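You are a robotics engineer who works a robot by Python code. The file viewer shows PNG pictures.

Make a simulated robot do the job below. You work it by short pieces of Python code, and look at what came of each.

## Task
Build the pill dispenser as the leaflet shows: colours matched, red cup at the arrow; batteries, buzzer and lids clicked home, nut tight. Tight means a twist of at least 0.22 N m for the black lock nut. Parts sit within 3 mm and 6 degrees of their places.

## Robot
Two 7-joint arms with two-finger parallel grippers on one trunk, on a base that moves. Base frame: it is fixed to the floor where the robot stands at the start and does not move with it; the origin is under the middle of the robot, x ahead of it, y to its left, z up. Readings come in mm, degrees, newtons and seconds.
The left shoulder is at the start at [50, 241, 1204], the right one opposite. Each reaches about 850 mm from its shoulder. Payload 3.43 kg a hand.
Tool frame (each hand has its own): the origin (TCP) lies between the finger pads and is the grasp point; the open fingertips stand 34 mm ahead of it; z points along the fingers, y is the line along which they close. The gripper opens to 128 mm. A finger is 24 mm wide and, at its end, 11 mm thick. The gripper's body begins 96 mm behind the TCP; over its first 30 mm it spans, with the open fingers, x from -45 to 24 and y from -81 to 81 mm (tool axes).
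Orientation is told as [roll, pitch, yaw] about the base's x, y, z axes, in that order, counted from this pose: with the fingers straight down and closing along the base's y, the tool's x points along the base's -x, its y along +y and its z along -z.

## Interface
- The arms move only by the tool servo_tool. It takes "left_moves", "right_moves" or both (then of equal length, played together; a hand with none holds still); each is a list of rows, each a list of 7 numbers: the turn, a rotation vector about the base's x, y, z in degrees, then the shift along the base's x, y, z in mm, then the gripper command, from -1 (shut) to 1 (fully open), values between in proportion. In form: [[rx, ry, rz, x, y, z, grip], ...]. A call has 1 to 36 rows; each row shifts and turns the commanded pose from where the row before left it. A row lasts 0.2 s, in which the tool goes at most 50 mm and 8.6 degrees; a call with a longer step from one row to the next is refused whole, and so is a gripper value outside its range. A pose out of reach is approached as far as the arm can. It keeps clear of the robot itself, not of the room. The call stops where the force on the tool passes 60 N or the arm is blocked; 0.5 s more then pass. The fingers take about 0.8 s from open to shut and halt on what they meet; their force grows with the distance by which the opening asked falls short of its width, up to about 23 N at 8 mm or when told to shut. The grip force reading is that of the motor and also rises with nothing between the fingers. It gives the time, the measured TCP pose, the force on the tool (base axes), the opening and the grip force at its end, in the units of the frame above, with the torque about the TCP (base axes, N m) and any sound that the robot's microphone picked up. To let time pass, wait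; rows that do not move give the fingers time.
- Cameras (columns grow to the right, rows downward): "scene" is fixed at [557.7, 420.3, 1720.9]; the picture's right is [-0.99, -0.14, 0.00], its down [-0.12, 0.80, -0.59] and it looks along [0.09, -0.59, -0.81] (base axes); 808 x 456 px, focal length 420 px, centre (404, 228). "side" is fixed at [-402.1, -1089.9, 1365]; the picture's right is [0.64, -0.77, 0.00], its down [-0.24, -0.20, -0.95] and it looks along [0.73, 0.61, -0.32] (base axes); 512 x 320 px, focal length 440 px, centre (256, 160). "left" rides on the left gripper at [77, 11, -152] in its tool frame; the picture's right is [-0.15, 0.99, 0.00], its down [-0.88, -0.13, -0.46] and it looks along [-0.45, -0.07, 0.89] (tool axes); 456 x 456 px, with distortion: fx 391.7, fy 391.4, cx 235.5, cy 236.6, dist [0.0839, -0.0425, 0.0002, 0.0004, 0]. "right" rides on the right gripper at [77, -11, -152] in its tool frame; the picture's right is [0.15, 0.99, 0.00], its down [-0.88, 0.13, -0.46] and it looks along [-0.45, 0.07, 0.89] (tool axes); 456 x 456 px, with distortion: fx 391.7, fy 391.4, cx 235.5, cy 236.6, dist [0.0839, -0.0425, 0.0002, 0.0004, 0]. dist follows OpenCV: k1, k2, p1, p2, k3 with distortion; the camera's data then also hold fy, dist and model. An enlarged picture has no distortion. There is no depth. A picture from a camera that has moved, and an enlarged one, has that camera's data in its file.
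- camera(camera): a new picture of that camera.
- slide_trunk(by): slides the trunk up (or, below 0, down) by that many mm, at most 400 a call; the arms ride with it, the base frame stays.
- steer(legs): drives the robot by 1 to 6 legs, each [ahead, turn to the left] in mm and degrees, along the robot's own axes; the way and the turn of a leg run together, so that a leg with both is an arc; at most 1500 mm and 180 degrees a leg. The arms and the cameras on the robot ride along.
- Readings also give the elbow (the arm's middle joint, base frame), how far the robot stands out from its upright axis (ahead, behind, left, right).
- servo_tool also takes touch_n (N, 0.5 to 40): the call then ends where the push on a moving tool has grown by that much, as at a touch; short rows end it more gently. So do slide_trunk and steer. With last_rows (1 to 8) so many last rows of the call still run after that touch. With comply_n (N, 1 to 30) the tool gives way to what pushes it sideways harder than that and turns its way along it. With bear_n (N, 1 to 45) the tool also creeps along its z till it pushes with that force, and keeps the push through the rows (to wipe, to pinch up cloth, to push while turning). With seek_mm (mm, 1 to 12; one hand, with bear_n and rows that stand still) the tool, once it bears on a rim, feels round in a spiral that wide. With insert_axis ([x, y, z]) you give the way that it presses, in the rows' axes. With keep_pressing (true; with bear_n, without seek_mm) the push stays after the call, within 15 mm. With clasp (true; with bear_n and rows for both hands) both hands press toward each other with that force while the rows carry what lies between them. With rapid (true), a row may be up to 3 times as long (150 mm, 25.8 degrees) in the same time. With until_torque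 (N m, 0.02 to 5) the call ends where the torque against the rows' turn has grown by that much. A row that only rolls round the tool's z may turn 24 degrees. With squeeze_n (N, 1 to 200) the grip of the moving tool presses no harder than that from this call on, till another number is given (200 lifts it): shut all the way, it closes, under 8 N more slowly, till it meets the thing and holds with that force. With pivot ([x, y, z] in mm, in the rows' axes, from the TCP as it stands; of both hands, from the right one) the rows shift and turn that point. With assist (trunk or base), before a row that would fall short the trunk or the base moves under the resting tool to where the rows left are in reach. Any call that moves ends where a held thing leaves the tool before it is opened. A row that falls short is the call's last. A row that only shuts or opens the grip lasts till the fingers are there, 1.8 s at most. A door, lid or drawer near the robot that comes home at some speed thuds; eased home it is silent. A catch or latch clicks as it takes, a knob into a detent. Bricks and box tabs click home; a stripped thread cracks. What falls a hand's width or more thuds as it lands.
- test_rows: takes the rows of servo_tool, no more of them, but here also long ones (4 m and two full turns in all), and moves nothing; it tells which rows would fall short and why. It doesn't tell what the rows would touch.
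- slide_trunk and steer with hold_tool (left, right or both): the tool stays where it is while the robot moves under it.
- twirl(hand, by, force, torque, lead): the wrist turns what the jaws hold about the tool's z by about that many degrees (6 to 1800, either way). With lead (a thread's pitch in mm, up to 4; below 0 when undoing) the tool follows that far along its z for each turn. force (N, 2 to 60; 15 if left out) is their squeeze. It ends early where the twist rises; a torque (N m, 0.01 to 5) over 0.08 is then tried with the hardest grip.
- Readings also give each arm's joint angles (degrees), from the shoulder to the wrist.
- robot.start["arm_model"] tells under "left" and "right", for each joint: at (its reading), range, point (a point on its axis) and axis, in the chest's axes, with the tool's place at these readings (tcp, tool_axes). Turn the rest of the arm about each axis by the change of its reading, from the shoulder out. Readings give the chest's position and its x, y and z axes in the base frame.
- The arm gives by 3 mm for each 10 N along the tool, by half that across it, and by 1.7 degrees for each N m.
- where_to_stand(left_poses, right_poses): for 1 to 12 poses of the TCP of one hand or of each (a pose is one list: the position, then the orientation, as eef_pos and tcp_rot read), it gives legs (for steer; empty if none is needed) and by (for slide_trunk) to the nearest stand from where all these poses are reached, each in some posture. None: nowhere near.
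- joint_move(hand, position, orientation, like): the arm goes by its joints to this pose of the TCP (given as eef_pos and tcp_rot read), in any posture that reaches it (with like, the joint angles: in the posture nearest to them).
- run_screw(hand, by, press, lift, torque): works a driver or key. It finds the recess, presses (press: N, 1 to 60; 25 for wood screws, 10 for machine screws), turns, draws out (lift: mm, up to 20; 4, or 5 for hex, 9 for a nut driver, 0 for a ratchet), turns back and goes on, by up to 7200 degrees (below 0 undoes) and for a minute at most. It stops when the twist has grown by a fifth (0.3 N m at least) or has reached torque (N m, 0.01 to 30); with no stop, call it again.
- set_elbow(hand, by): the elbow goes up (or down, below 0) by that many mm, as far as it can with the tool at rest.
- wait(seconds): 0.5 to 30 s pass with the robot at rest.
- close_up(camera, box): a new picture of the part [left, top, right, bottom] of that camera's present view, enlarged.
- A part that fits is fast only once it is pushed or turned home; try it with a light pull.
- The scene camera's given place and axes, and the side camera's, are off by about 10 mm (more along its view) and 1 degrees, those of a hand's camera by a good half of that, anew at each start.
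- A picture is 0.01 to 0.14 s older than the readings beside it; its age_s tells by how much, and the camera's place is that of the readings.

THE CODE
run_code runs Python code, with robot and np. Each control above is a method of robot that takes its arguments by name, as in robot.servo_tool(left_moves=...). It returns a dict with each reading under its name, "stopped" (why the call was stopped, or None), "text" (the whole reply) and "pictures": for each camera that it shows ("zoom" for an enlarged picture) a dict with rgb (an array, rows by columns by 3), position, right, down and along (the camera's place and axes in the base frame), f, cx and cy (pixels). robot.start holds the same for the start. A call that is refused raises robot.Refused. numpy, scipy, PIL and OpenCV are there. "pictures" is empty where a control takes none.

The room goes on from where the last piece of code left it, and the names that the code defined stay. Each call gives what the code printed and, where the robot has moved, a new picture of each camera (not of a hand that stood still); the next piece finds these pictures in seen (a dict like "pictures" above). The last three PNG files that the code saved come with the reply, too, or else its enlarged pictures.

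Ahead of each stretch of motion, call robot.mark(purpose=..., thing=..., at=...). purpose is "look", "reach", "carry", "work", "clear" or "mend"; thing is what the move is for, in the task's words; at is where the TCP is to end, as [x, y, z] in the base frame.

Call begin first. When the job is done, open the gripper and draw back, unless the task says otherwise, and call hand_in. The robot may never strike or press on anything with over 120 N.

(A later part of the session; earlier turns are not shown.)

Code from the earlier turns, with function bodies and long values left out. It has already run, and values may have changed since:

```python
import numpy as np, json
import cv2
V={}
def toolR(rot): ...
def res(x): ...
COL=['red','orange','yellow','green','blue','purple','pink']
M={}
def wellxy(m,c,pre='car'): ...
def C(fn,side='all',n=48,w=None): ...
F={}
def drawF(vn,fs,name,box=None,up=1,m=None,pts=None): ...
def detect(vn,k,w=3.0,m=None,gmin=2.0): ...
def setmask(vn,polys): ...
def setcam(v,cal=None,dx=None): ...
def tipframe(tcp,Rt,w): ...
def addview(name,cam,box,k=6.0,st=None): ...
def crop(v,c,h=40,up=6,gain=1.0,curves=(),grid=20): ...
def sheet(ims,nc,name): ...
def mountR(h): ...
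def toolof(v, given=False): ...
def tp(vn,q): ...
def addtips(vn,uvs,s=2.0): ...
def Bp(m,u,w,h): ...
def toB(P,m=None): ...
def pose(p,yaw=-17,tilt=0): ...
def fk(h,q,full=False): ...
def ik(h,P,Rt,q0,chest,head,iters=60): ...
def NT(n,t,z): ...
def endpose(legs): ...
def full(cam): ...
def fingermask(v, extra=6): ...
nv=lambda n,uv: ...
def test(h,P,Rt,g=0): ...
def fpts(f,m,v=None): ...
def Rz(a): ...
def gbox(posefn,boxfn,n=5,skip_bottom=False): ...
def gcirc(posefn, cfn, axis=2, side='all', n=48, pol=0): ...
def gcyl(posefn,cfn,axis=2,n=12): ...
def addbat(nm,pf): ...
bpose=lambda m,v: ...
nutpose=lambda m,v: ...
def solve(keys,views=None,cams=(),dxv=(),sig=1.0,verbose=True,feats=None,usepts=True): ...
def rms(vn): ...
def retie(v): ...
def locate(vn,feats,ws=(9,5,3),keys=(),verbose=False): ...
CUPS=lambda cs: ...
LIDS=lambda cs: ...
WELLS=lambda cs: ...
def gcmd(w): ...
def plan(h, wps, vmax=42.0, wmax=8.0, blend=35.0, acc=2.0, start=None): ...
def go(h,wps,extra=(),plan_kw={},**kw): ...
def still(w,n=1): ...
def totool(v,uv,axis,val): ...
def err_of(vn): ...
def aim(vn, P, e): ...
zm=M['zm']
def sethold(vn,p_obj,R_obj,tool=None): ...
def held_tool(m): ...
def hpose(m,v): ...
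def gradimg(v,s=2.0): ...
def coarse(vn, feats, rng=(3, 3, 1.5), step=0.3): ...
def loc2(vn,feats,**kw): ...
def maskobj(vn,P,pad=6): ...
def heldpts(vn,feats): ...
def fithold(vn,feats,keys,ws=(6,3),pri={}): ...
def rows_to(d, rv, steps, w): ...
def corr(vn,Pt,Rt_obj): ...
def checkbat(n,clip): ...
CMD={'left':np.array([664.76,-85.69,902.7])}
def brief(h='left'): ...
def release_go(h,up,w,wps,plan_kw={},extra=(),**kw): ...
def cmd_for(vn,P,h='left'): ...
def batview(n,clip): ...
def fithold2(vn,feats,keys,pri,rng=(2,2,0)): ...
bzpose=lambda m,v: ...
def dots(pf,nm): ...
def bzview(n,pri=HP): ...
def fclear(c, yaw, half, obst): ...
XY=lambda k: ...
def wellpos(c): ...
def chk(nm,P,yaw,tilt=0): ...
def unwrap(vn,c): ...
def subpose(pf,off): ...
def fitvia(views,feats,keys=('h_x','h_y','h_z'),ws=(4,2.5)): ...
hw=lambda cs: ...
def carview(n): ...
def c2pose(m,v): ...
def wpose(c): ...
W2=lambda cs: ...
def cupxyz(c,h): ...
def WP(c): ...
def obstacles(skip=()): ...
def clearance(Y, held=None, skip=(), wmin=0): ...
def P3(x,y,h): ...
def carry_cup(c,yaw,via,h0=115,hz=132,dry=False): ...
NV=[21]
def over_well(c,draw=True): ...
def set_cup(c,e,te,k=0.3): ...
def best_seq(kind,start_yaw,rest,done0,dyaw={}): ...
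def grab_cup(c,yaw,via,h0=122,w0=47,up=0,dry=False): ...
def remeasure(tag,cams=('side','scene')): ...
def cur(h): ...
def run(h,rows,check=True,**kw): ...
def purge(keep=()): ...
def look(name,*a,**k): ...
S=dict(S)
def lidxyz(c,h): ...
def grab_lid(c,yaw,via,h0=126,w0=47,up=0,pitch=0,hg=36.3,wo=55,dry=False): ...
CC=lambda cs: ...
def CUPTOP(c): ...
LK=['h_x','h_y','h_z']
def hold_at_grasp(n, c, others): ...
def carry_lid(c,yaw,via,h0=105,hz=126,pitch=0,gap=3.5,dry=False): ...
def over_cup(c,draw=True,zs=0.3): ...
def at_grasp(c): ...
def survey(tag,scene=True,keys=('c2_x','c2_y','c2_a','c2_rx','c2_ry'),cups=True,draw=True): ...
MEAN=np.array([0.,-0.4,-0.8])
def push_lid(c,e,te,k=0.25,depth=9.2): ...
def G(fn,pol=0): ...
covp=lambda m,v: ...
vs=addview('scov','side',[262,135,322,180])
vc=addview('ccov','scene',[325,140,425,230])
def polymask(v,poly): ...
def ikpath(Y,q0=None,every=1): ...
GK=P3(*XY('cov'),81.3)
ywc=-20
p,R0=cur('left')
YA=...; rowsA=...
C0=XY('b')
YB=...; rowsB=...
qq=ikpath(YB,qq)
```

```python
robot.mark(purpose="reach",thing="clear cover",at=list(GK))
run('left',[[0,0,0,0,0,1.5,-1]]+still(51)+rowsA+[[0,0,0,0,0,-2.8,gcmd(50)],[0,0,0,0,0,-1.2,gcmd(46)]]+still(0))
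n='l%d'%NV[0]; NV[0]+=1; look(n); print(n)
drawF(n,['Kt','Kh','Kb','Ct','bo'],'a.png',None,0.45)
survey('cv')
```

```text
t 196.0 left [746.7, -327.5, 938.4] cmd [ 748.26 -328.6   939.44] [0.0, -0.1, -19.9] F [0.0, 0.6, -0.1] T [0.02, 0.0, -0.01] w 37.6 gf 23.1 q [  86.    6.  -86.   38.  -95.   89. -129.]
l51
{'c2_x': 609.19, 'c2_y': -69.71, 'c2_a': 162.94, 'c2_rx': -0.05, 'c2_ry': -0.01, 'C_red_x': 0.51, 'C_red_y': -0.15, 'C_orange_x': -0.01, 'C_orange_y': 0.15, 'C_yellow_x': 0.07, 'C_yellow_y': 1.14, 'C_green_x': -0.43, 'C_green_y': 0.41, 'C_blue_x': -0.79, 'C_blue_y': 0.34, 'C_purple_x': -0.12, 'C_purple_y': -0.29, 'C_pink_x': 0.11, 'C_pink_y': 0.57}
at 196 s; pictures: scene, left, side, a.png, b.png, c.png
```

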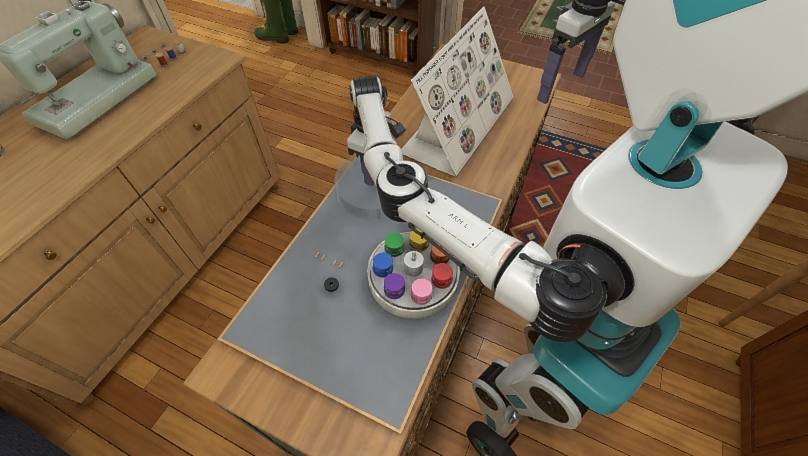

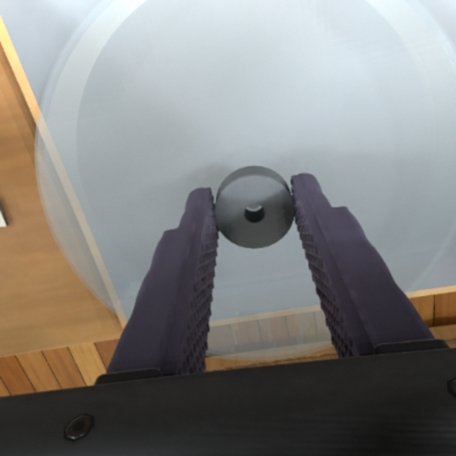

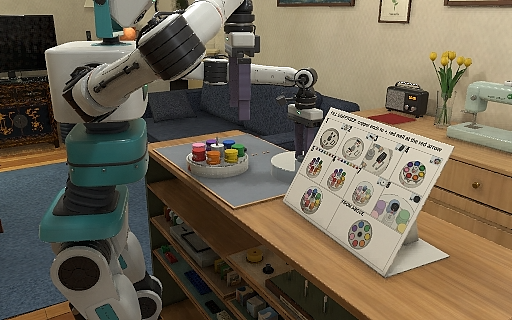

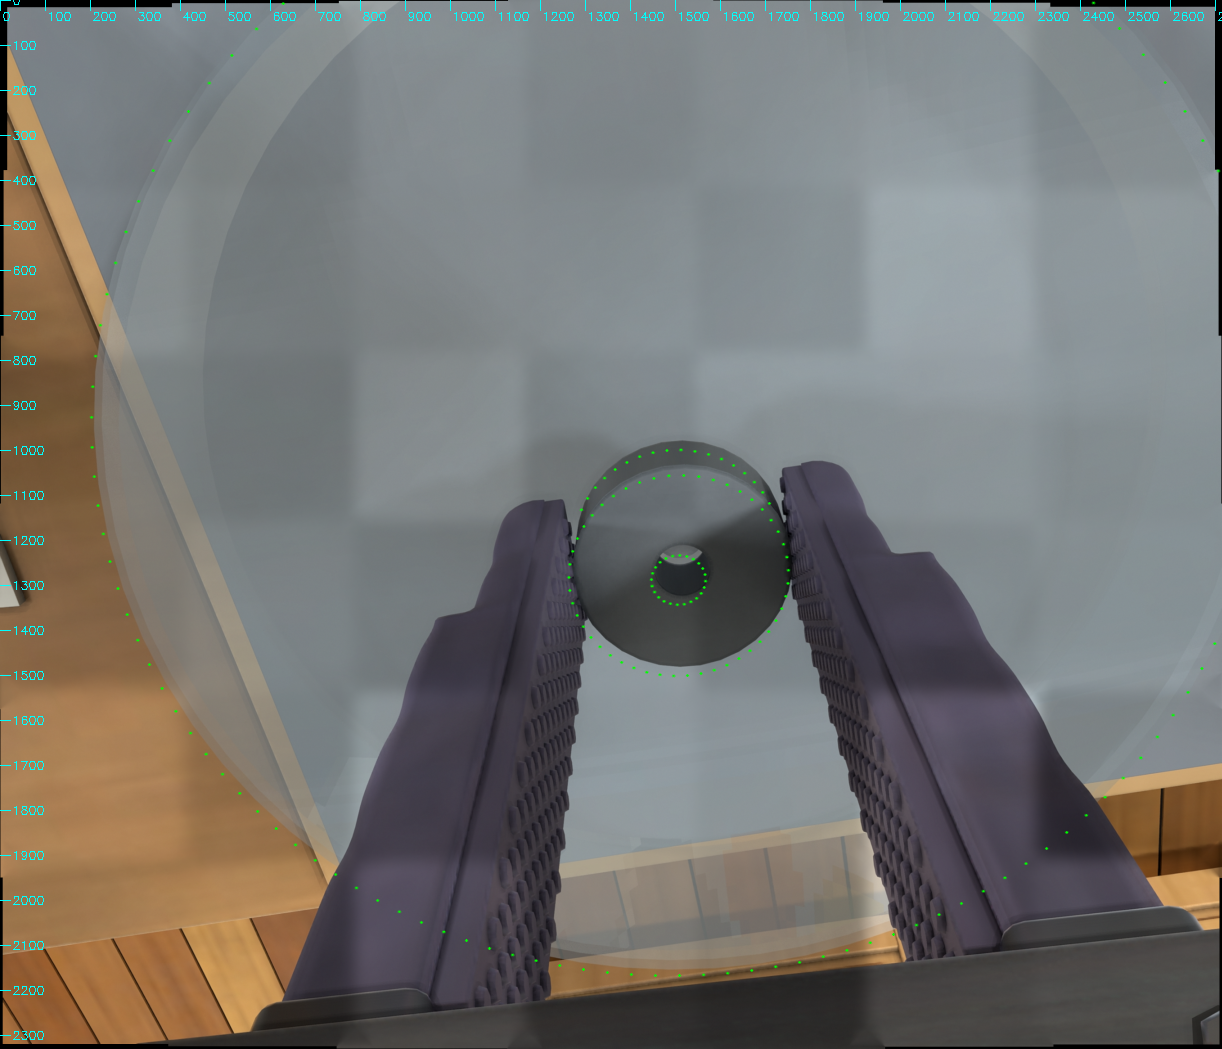

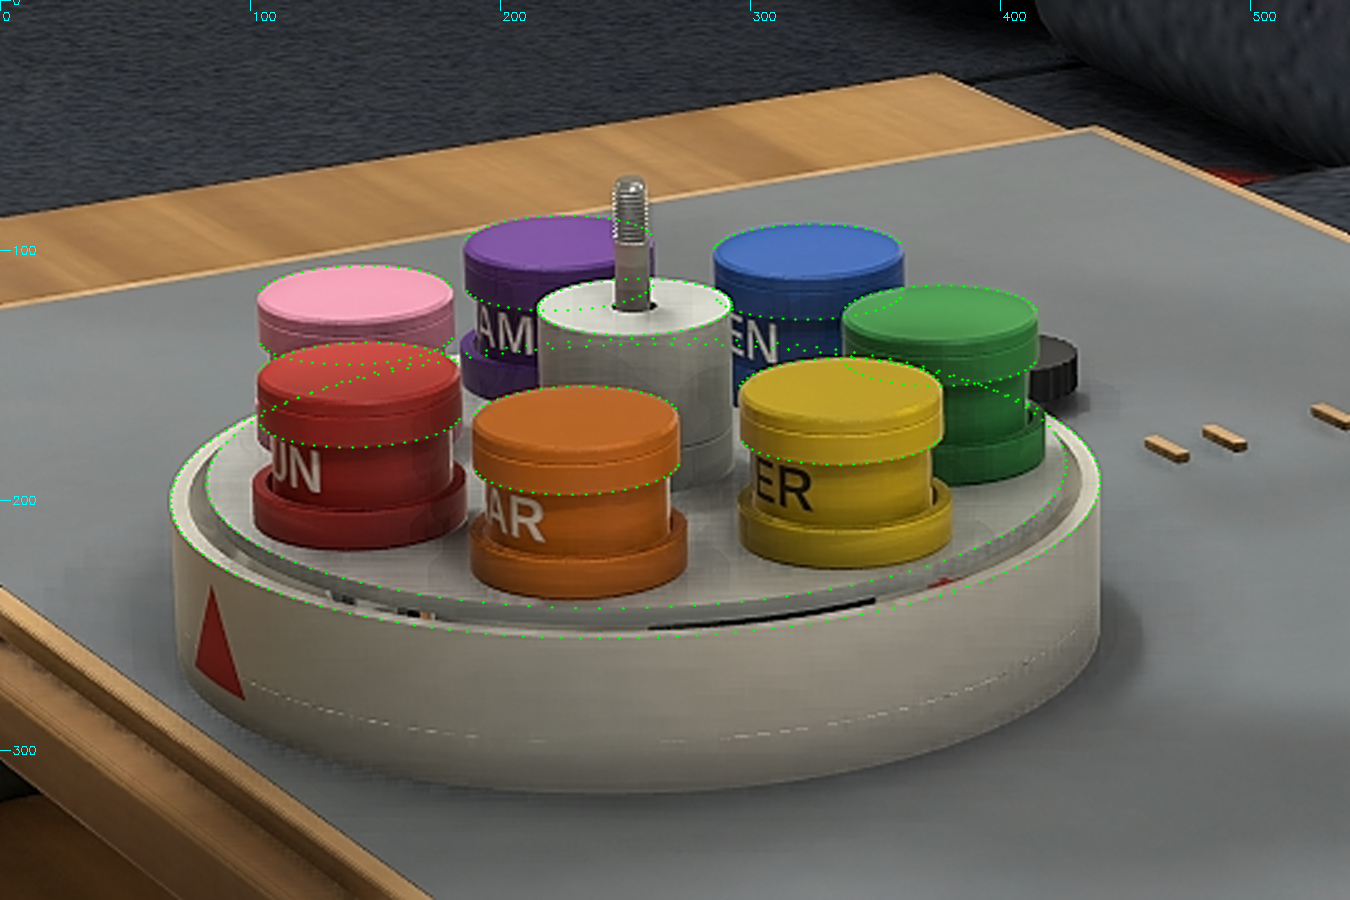

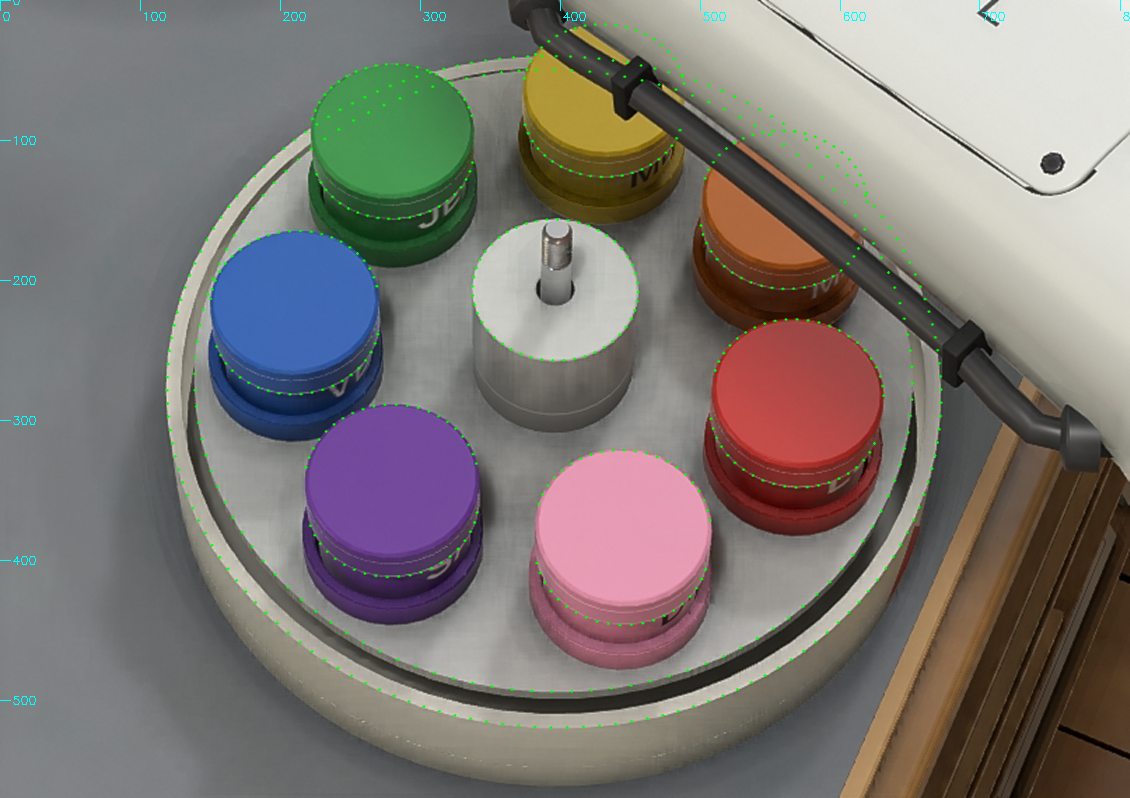

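```python
HC=M['hcov']
F['hKt']=gcirc(hpose,lambda m:(m['hk']-m['hcov'],m['rk']),side='far')
F['hKh']=gcirc(hpose,lambda m:(m['hk']-m['hcov'],m['rkh']),n=24,side='far')
F['hKh2']=gcirc(hpose,lambda m:(m['hk']-m['hcov'],m['rkh']),n=24,side='near')
F['hKb']=gcirc(hpose,lambda m:(0,m['rk']),side='near')
F['hCt']=gcirc(hpose,lambda m:(0,m['Rcov']),n=120)
M['Rci']=103.5
F['hCi']=gcirc(hpose,lambda m:(-m['hcov'],m['Rci']),n=120)
F['hCo']=gcirc(hpose,lambda m:(-m['hcov'],m['Rcov']),n=120)
F['hKw']=gcyl(hpose,lambda m:(1,13,m['rk'])); F['hCw']=gcyl(hpose,lambda m:(-40,-4,m['Rcov']))
HCOV=['hKt','hKh','hKh2','hKb']
sethold(n,P3(*XY('cov'),HC),np.eye(3))
fithold2(n,HCOV,LK,{'h_z':(0,1.0)},rng=(3,3,0))
fithold(n,HCOV+['hCt'],LK,ws=(6,4),pri={'h_z':(0,1.0)})
print(held_tool(M)[0])
drawF(n,HCOV+['hCt','hCi','hCo'],'a.png',None,0.6)
drawF(n,HCOV+['hCt'],'b.png',[1150,900,1900,1600],1.5)
```

```text
held at [-1.92 -0.9  36.36]
hold {'h_x': (1.25, 0.09), 'h_y': (0.89, 0.04), 'h_z': (1.07, 0.2)}
hold {'h_x': (1.26, 0.09), 'h_y': (0.89, 0.04), 'h_z': (1.05, 0.2)}
[-0.66 -0.01 37.41]
at 196 s; pictures: a.png, b.png
```

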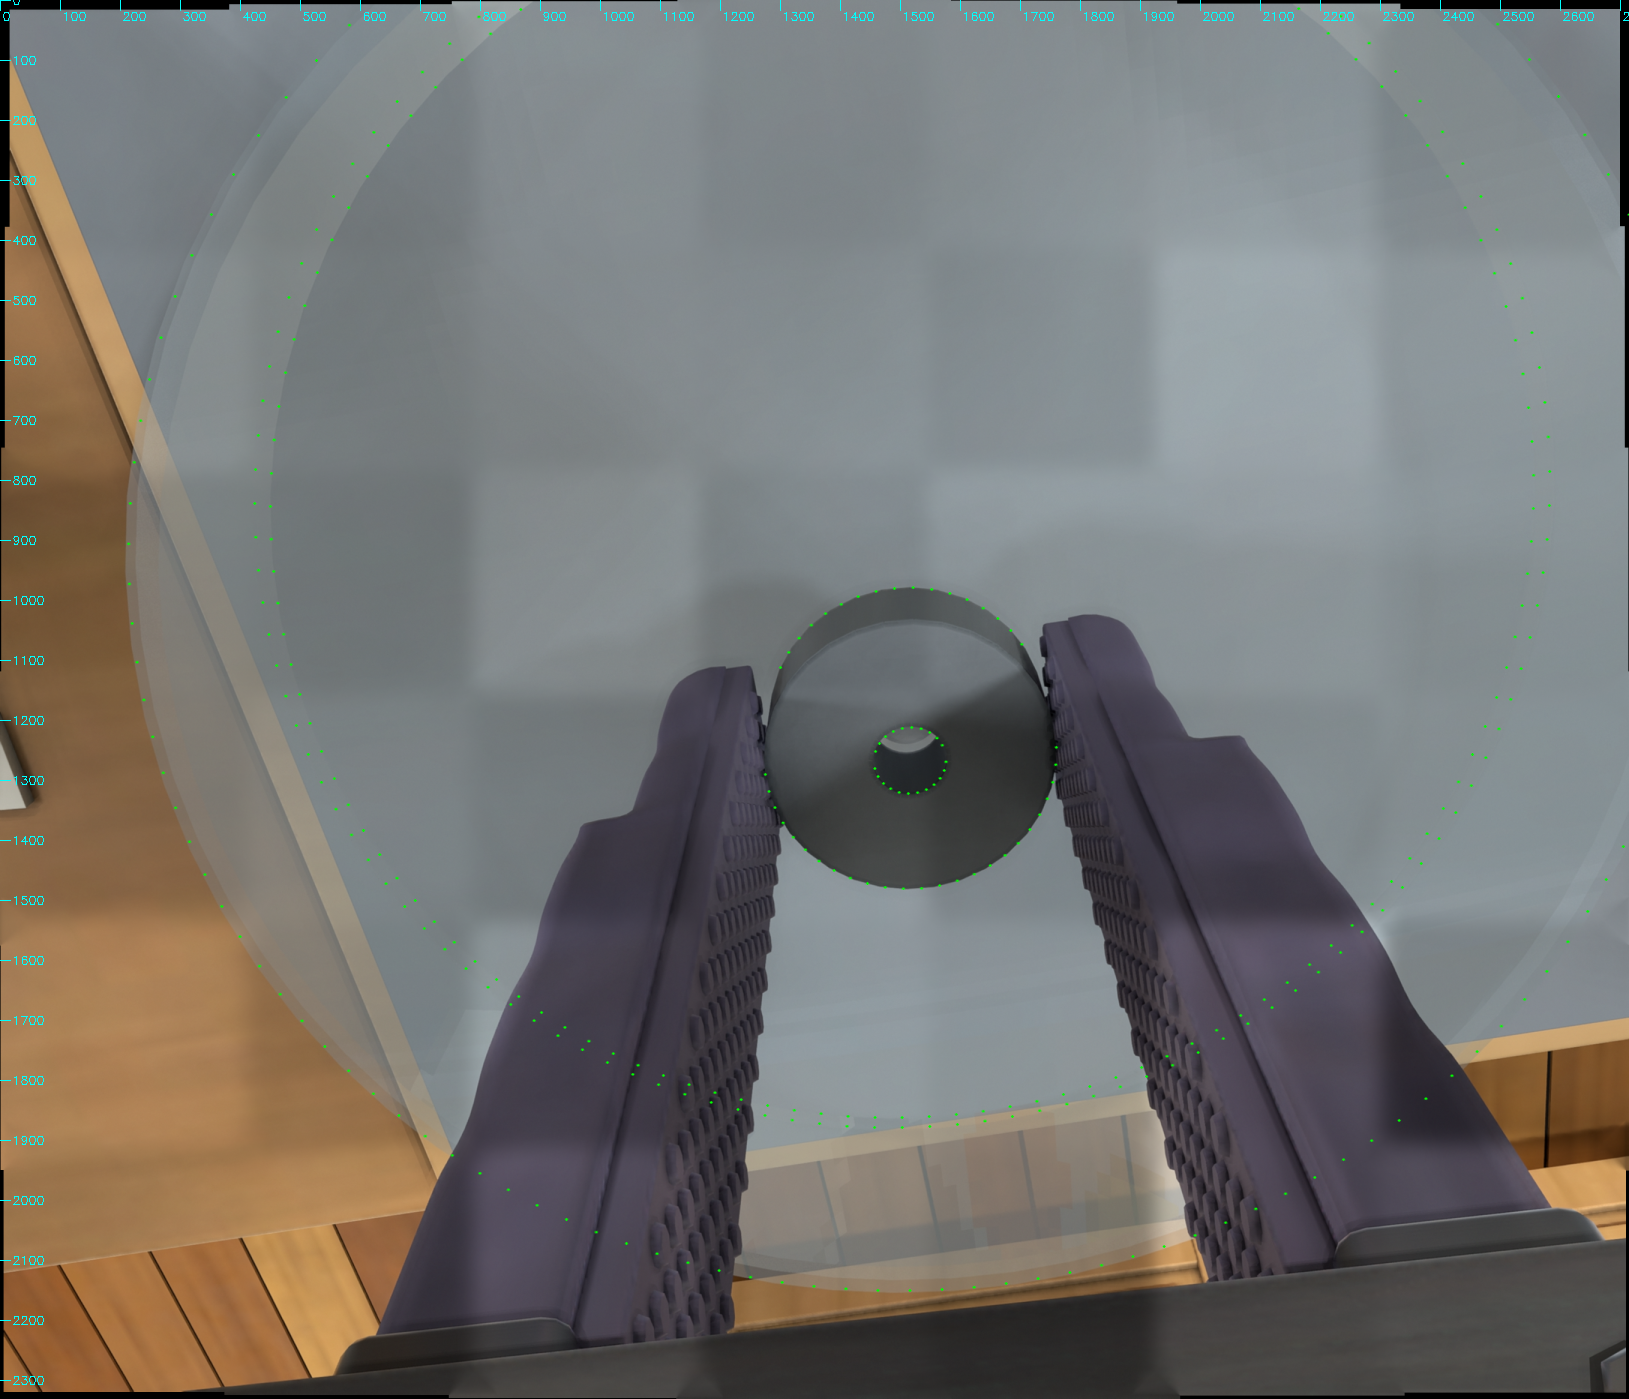

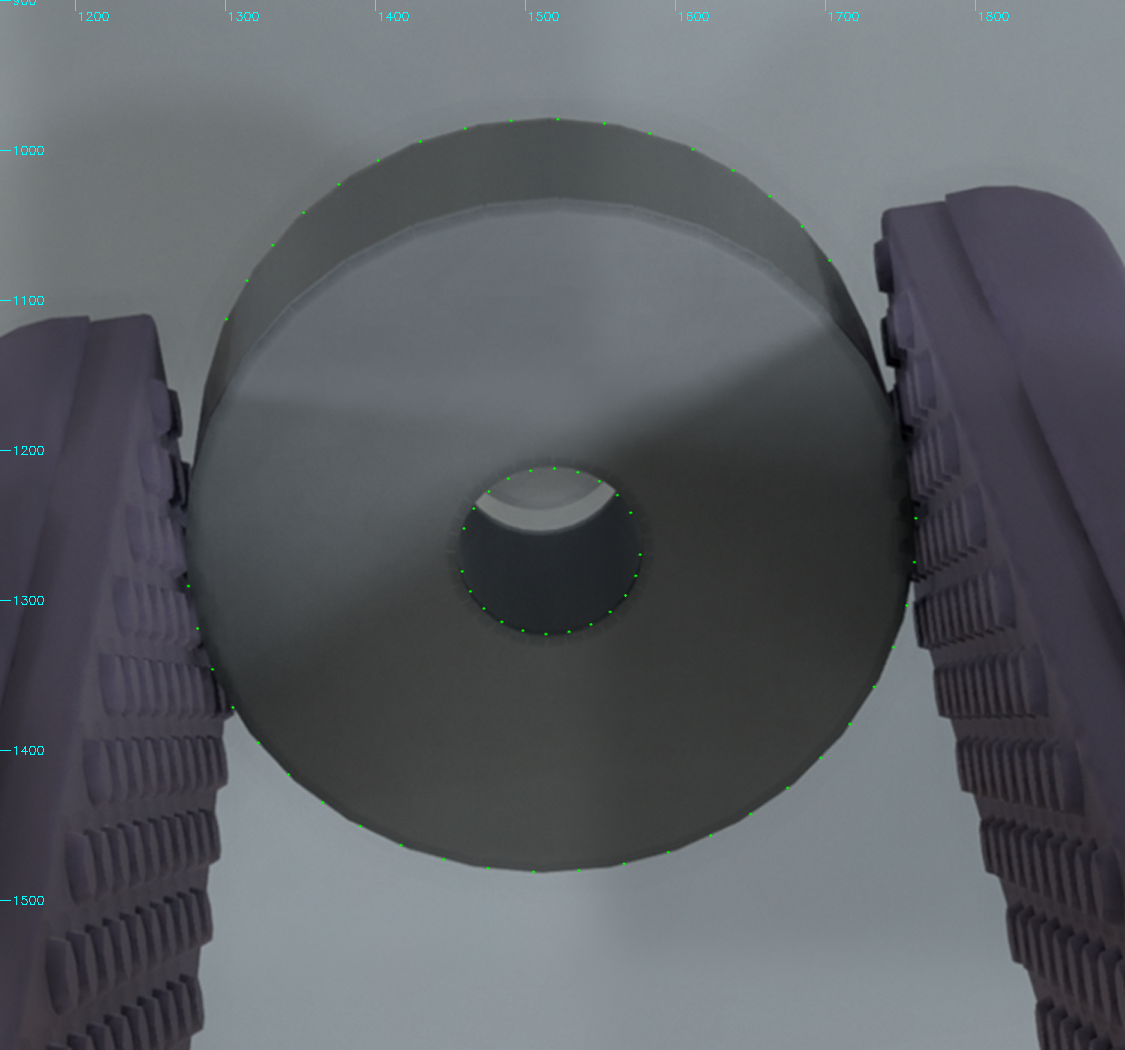

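```python
qh,_=held_tool(M); Rg=toolR([0,0,0]); Tg=P3(*XY('b'),108.06+4+2.7)-Rg@qh-MEAN+[0.3,0,0]; print(Tg,Tg[2]-zm)
p=CMD['left']
rowsB,YB=plan('left',[(P3(p[0]-2,p[1]+4,162),None,0),(P3(665,-175,209),[0,0,-8],0),(P3(Tg[0],Tg[1],207),[0,0,0],0),(Tg+[0,0,2.5],None,0)],blend=[40,40,14],vmax=32)
for y in YB: print(round(np.hypot(*(y[:2]-XY('b')))),round(y[2]-zm-82.1),end=' | ')
robot.mark(purpose="carry",thing="clear cover",at=list(Tg-[0,0,34]))
run('left',rowsB+[[0,0,0,0,0,-2.5,-1]])
n='l%d'%NV[0]; NV[0]+=1; look(n); print(n); maskobj(n,heldpts(n,HCOV))
fs=['Hub','Plate']+['Lt_'+o for o in COL]
loc2(n,fs); fithold2(n,HCOV,LK,{'h_z':(M['h_z'],0.5)},rng=(1,1,0))
fithold(n,HCOV+['hCt'],LK+['h_rx','h_ry'],ws=(6,4),pri={'h_z':(M['h_z'],0.5)})
pp,RR=hpose(M,V[n]); e=pp-P3(*XY('b'),108.06+2.7); te=toolof(V[n])[0]-CMD['left']; print('hole - shaft',e,'lean',np.degrees(RR[:2,2]),'true-cmd',te)
drawF(n,HCOV+['hCt']+fs,'a.png',None,0.45)
v=addview('s'+n,'side',[175,115,265,175]); v['via']=n
drawF('s'+n,HCOV+['hKw','hCt','hCw','hCo','shtop','Hub'],'b.png',None,2.6)
```

```text
[ 608.57  -69.15 1010.32] 152.97497402317788
294 0 | 294 11 | 292 32 | 287 63 | 265 85 | 235 95 | 204 103 | 174 112 | 143 120 | 112 125 | 80 126 | 48 126 | 17 125 | 1 105 | 1 84 | 1 73 | t 199.6 left [609.2, -68.0, 1009.8] cmd [ 608.57  -69.15 1010.32] [0.1, 0.0, -0.1] F [0.9, -0.3, -2.9] T [-0.01, -0.02, 0.0] w 37.6 gf 23.0 q [ 91.  59. -81. 127. -84.  97. -73.]
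l52
l52 true-reading [-0.56 -0.4  -0.11] rot [ 0.05 -0.07 -0.08]
hold {'h_x': (1.24, 0.08), 'h_y': (0.91, 0.04), 'h_z': (1.1, 0.19)}
hold {'h_x': (1.23, 0.05), 'h_y': (0.98, 0.03), 'h_z': (1.13, 0.11), 'h_rx': (-0.95, 0.13), 'h_ry': (0.02, 0.12)}
hole - shaft [0.44 1.33 4.1 ] lean [ 0.04 -1.06] true-cmd [ 0.08  0.75 -0.62]
at 200 s; pictures: scene, left, side, a.png, b.png
```

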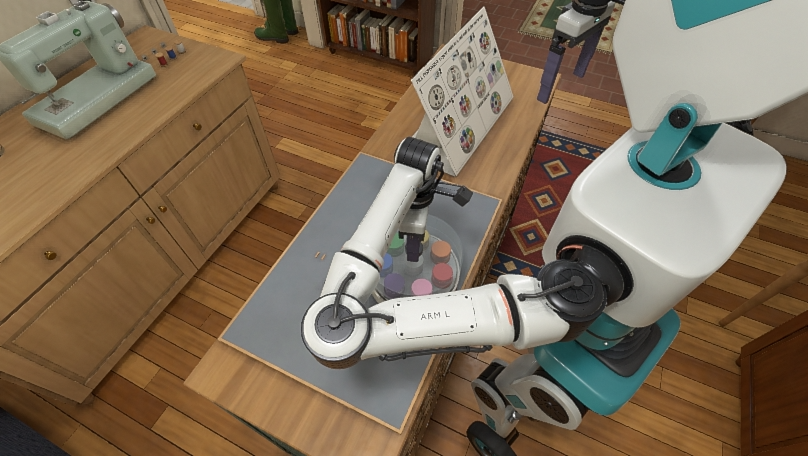

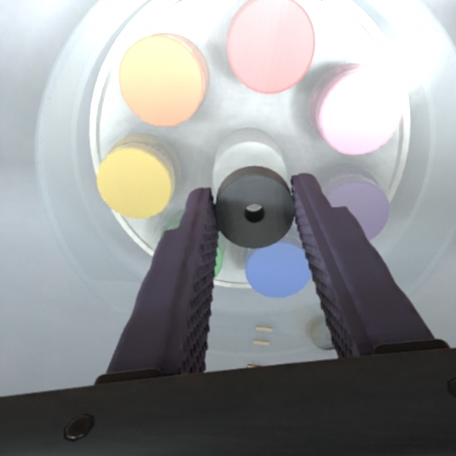

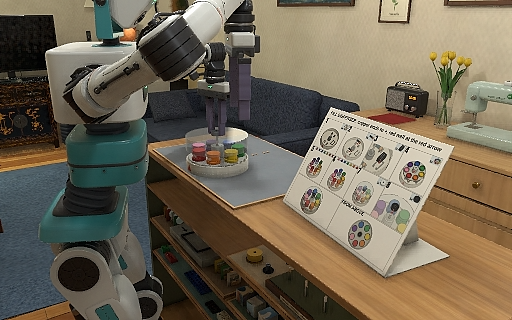

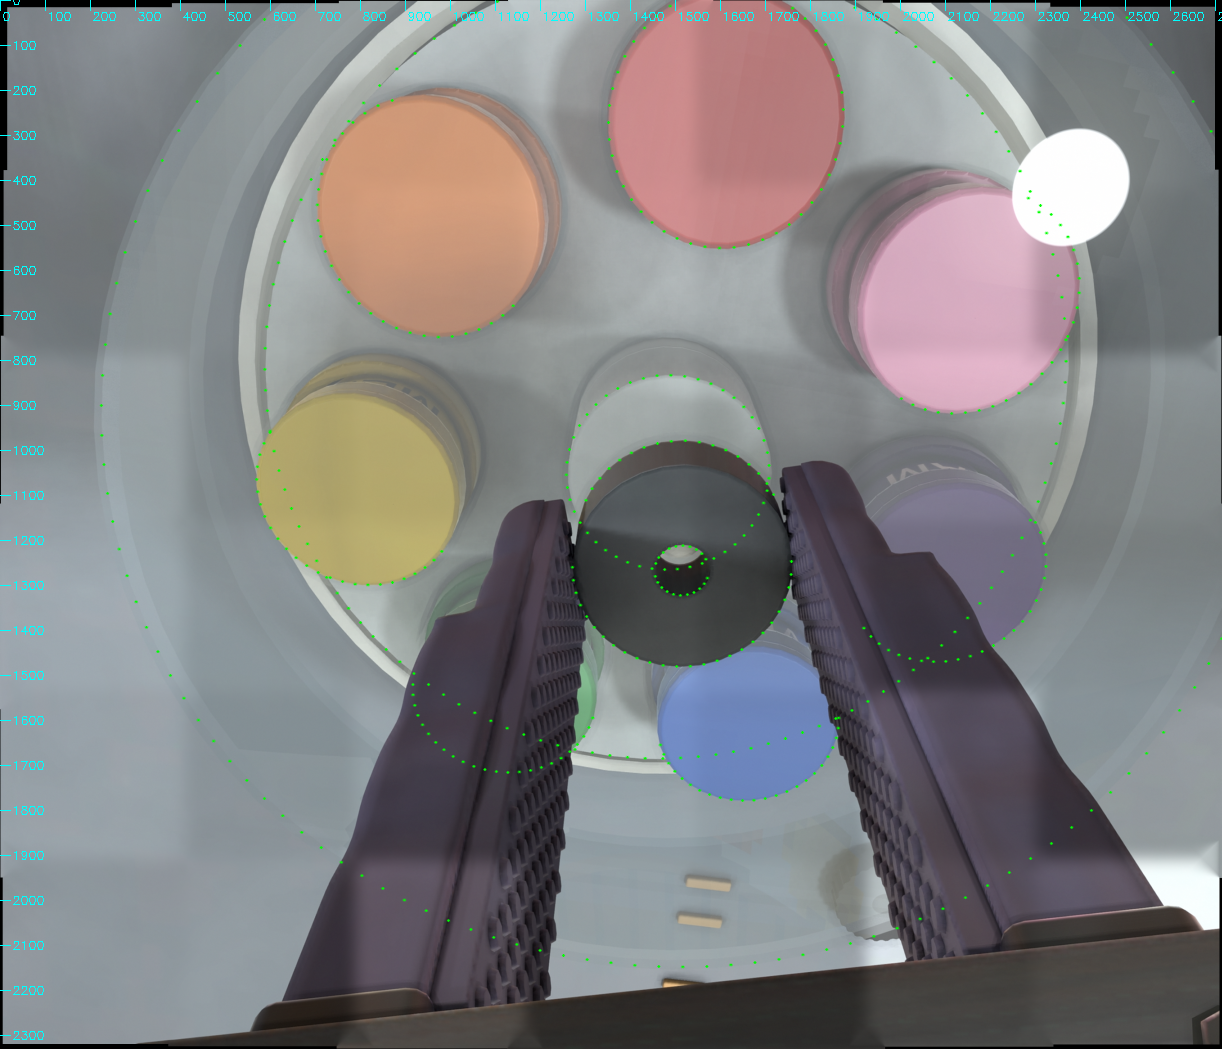

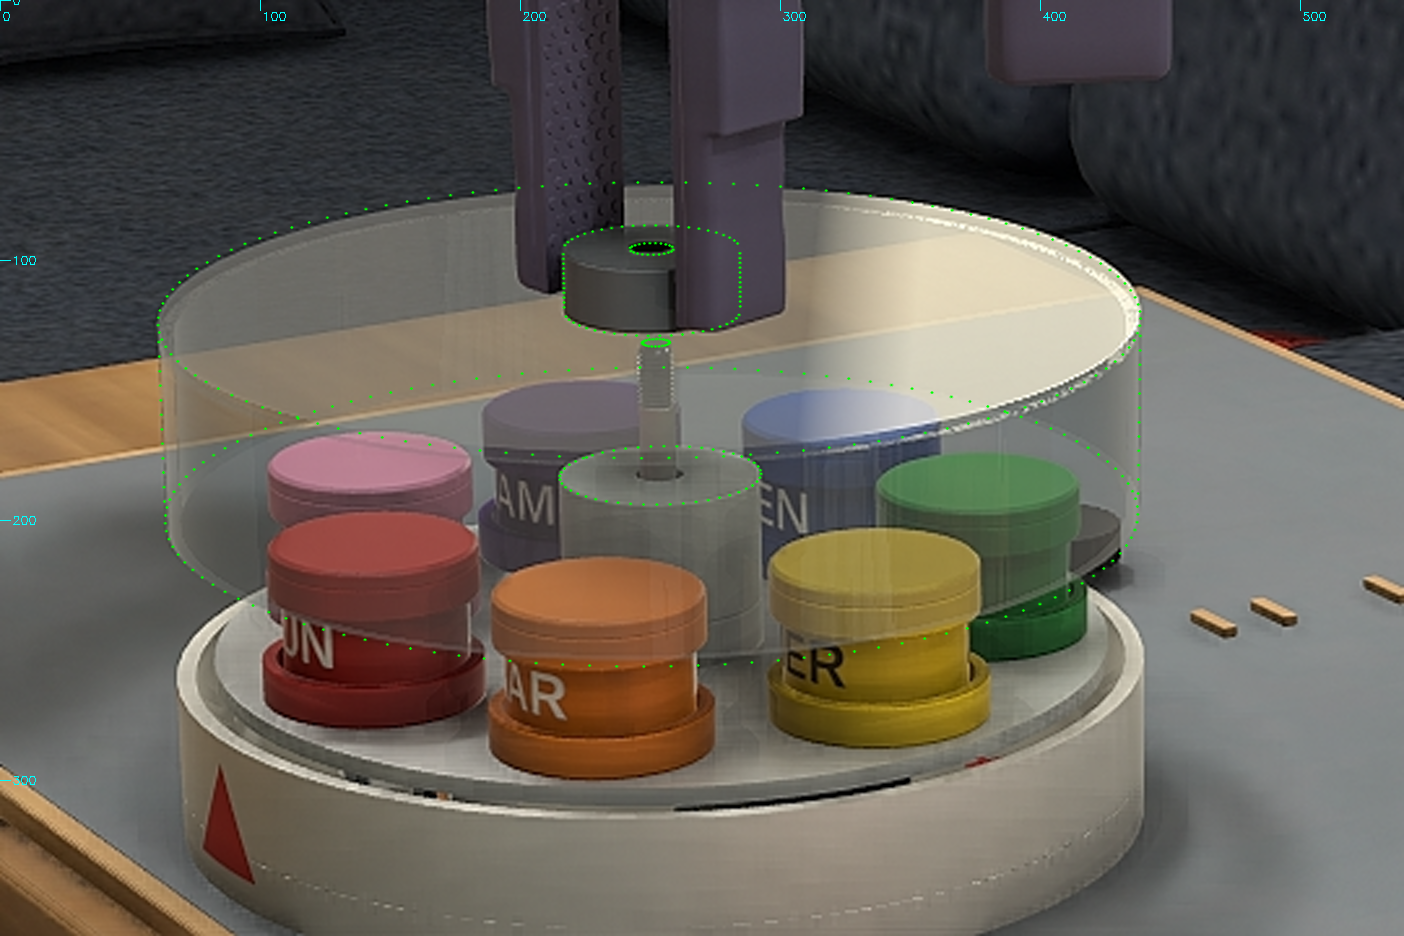

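```python
M['h_rx']=0.;M['h_ry']=0.
fithold(n,HCOV,LK,ws=(4,3),pri={'h_z':(M['h_z'],0.5)})
pp,RR=hpose(M,V[n]); e=pp-P3(*XY('b'),108.06+2.7); print(e,np.degrees(RR[:2,2]))
drawF('s'+n,HCOV+['hKw','hCt','hCw','hCo','shtop','Hub'],'b.png',[40,50,460,300],3.6)
drawF(n,HCOV+['hCt','hCi'],'a.png',None,0.5)
```

```text
hold {'h_x': (1.24, 0.08), 'h_y': (0.91, 0.04), 'h_z': (1.11, 0.19)}
[0.44 1.26 4.12] [ 0.03 -0.11]
at 200 s; pictures: b.png, a.png
```

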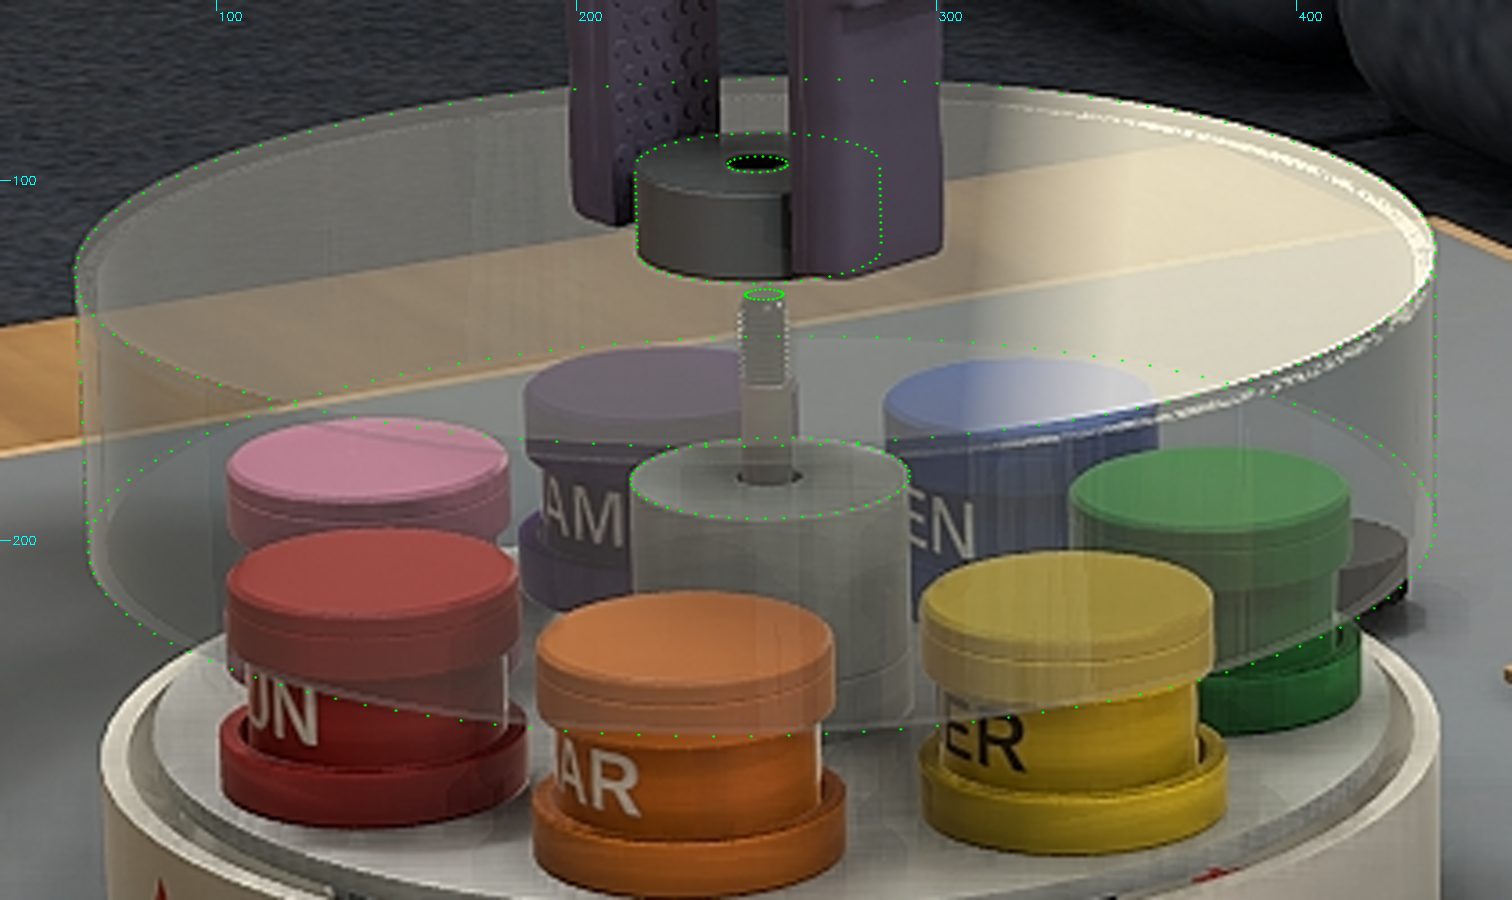

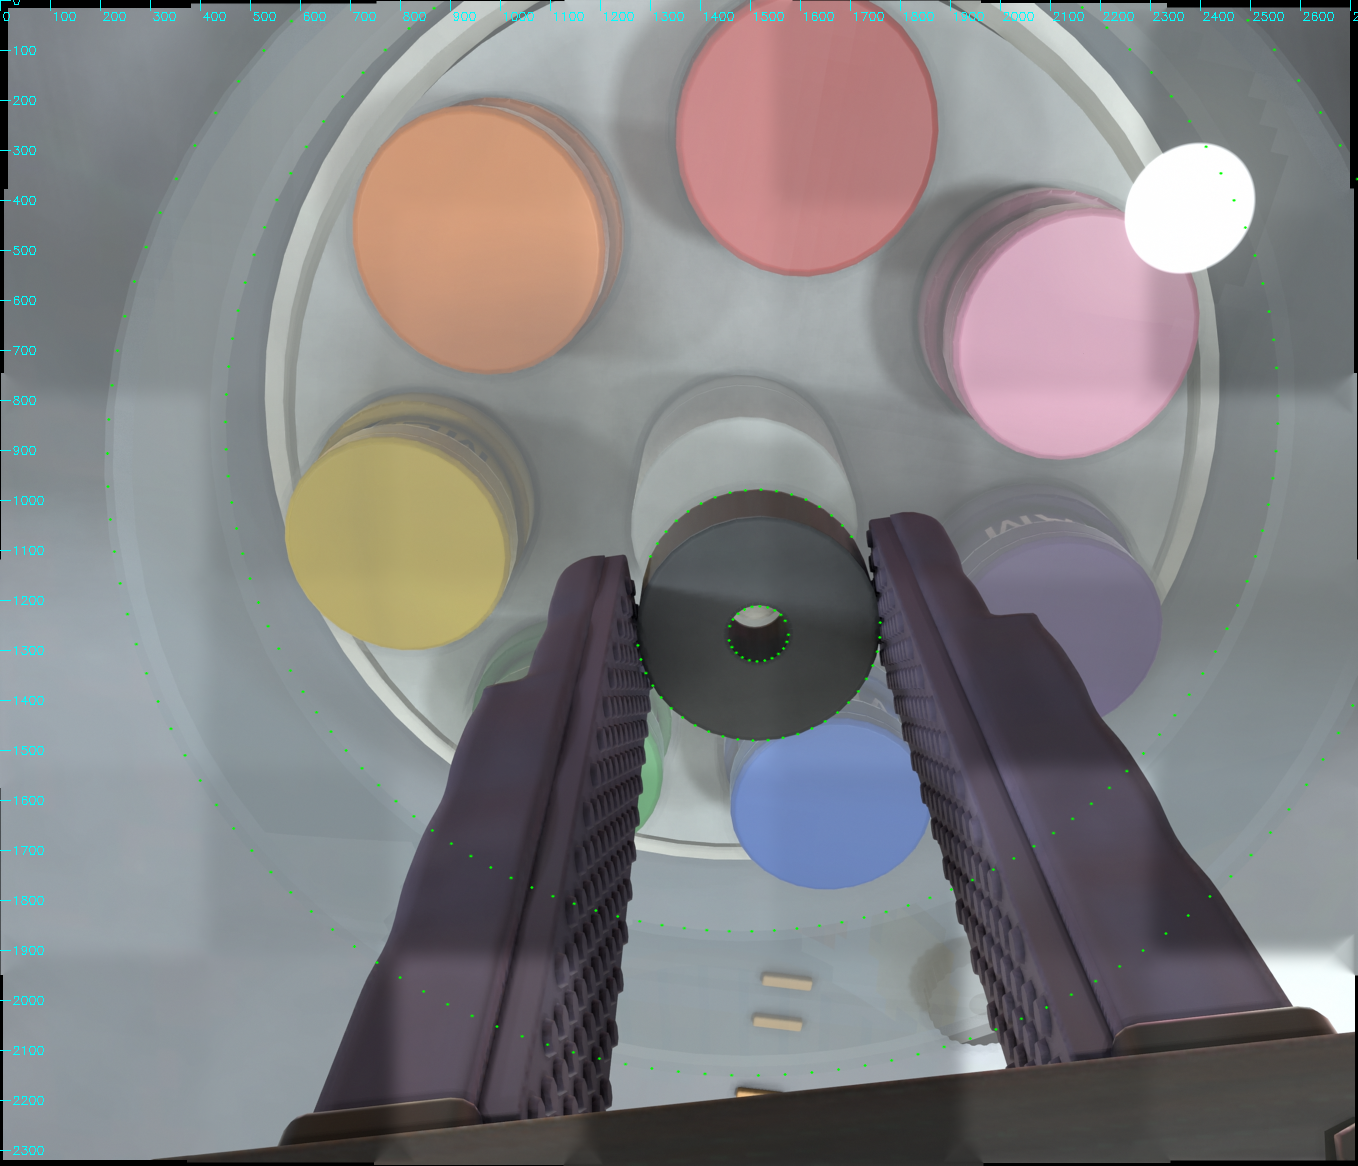

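```python
d=-e+0.2*(te-MEAN)
robot.mark(purpose="carry",thing="clear cover",at=list(P3(*XY('b'),118.2)))
steps=[(0.8,-0.5),(0.2,-1.5),(0,-2),(0,-2.5),(0,-3.5)]+[(0,-4.5)]*4+[(0,-3.2),(0,-2),(0,-1.2),(0,-1.0)]
print(sum(s[1] for s in steps))
run('left',rows_to(d,[0,0,0],steps,0),touch_n=6)
n='l%d'%NV[0]; NV[0]+=1; look(n); print(n); maskobj(n,heldpts(n,HCOV))
loc2(n,fs); fithold2(n,HCOV,LK,{'h_z':(M['h_z'],0.5)},rng=(1,1,0))
pp,RR=hpose(M,V[n]); e=pp-P3(*XY('b'),36.09+HC); te=toolof(V[n])[0]-CMD['left']; print('cover - seat',e,'lean',np.degrees(RR[:2,2]),'true-cmd',te)
drawF(n,HCOV+['hCt','shtop']+fs,'a.png',None,0.45)
v=addview('s'+n,'side',[175,125,265,185]); v['via']=n
drawF('s'+n,HCOV+['hKw','hCt','hCw','shtop'],'b.png',None,2.6)
```

```text
-35.400000000000006
t 202.4 left [607.9, -70.3, 974.9] cmd [608.14 -70.17 974.92] [0.1, 0.0, -0.1] F [-0.3, 1.2, 2.0] T [-0.06, 0.02, 0.03] w 37.6 gf 23.1 q [ 87.  60. -84. 128. -89.  94. -73.]
l53
l53 true-reading [0.38 0.72 0.71] rot [ 0.   -0.13 -0.11]
hold {'h_x': (1.23, 0.09), 'h_y': (0.91, 0.04), 'h_z': (1.16, 0.19)}
cover - seat [ 0.12  0.04 -0.03] lean [-0.03 -0.06] true-cmd [0.13 0.59 0.7 ]
at 202 s; pictures: scene, left, side, a.png, b.png
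```

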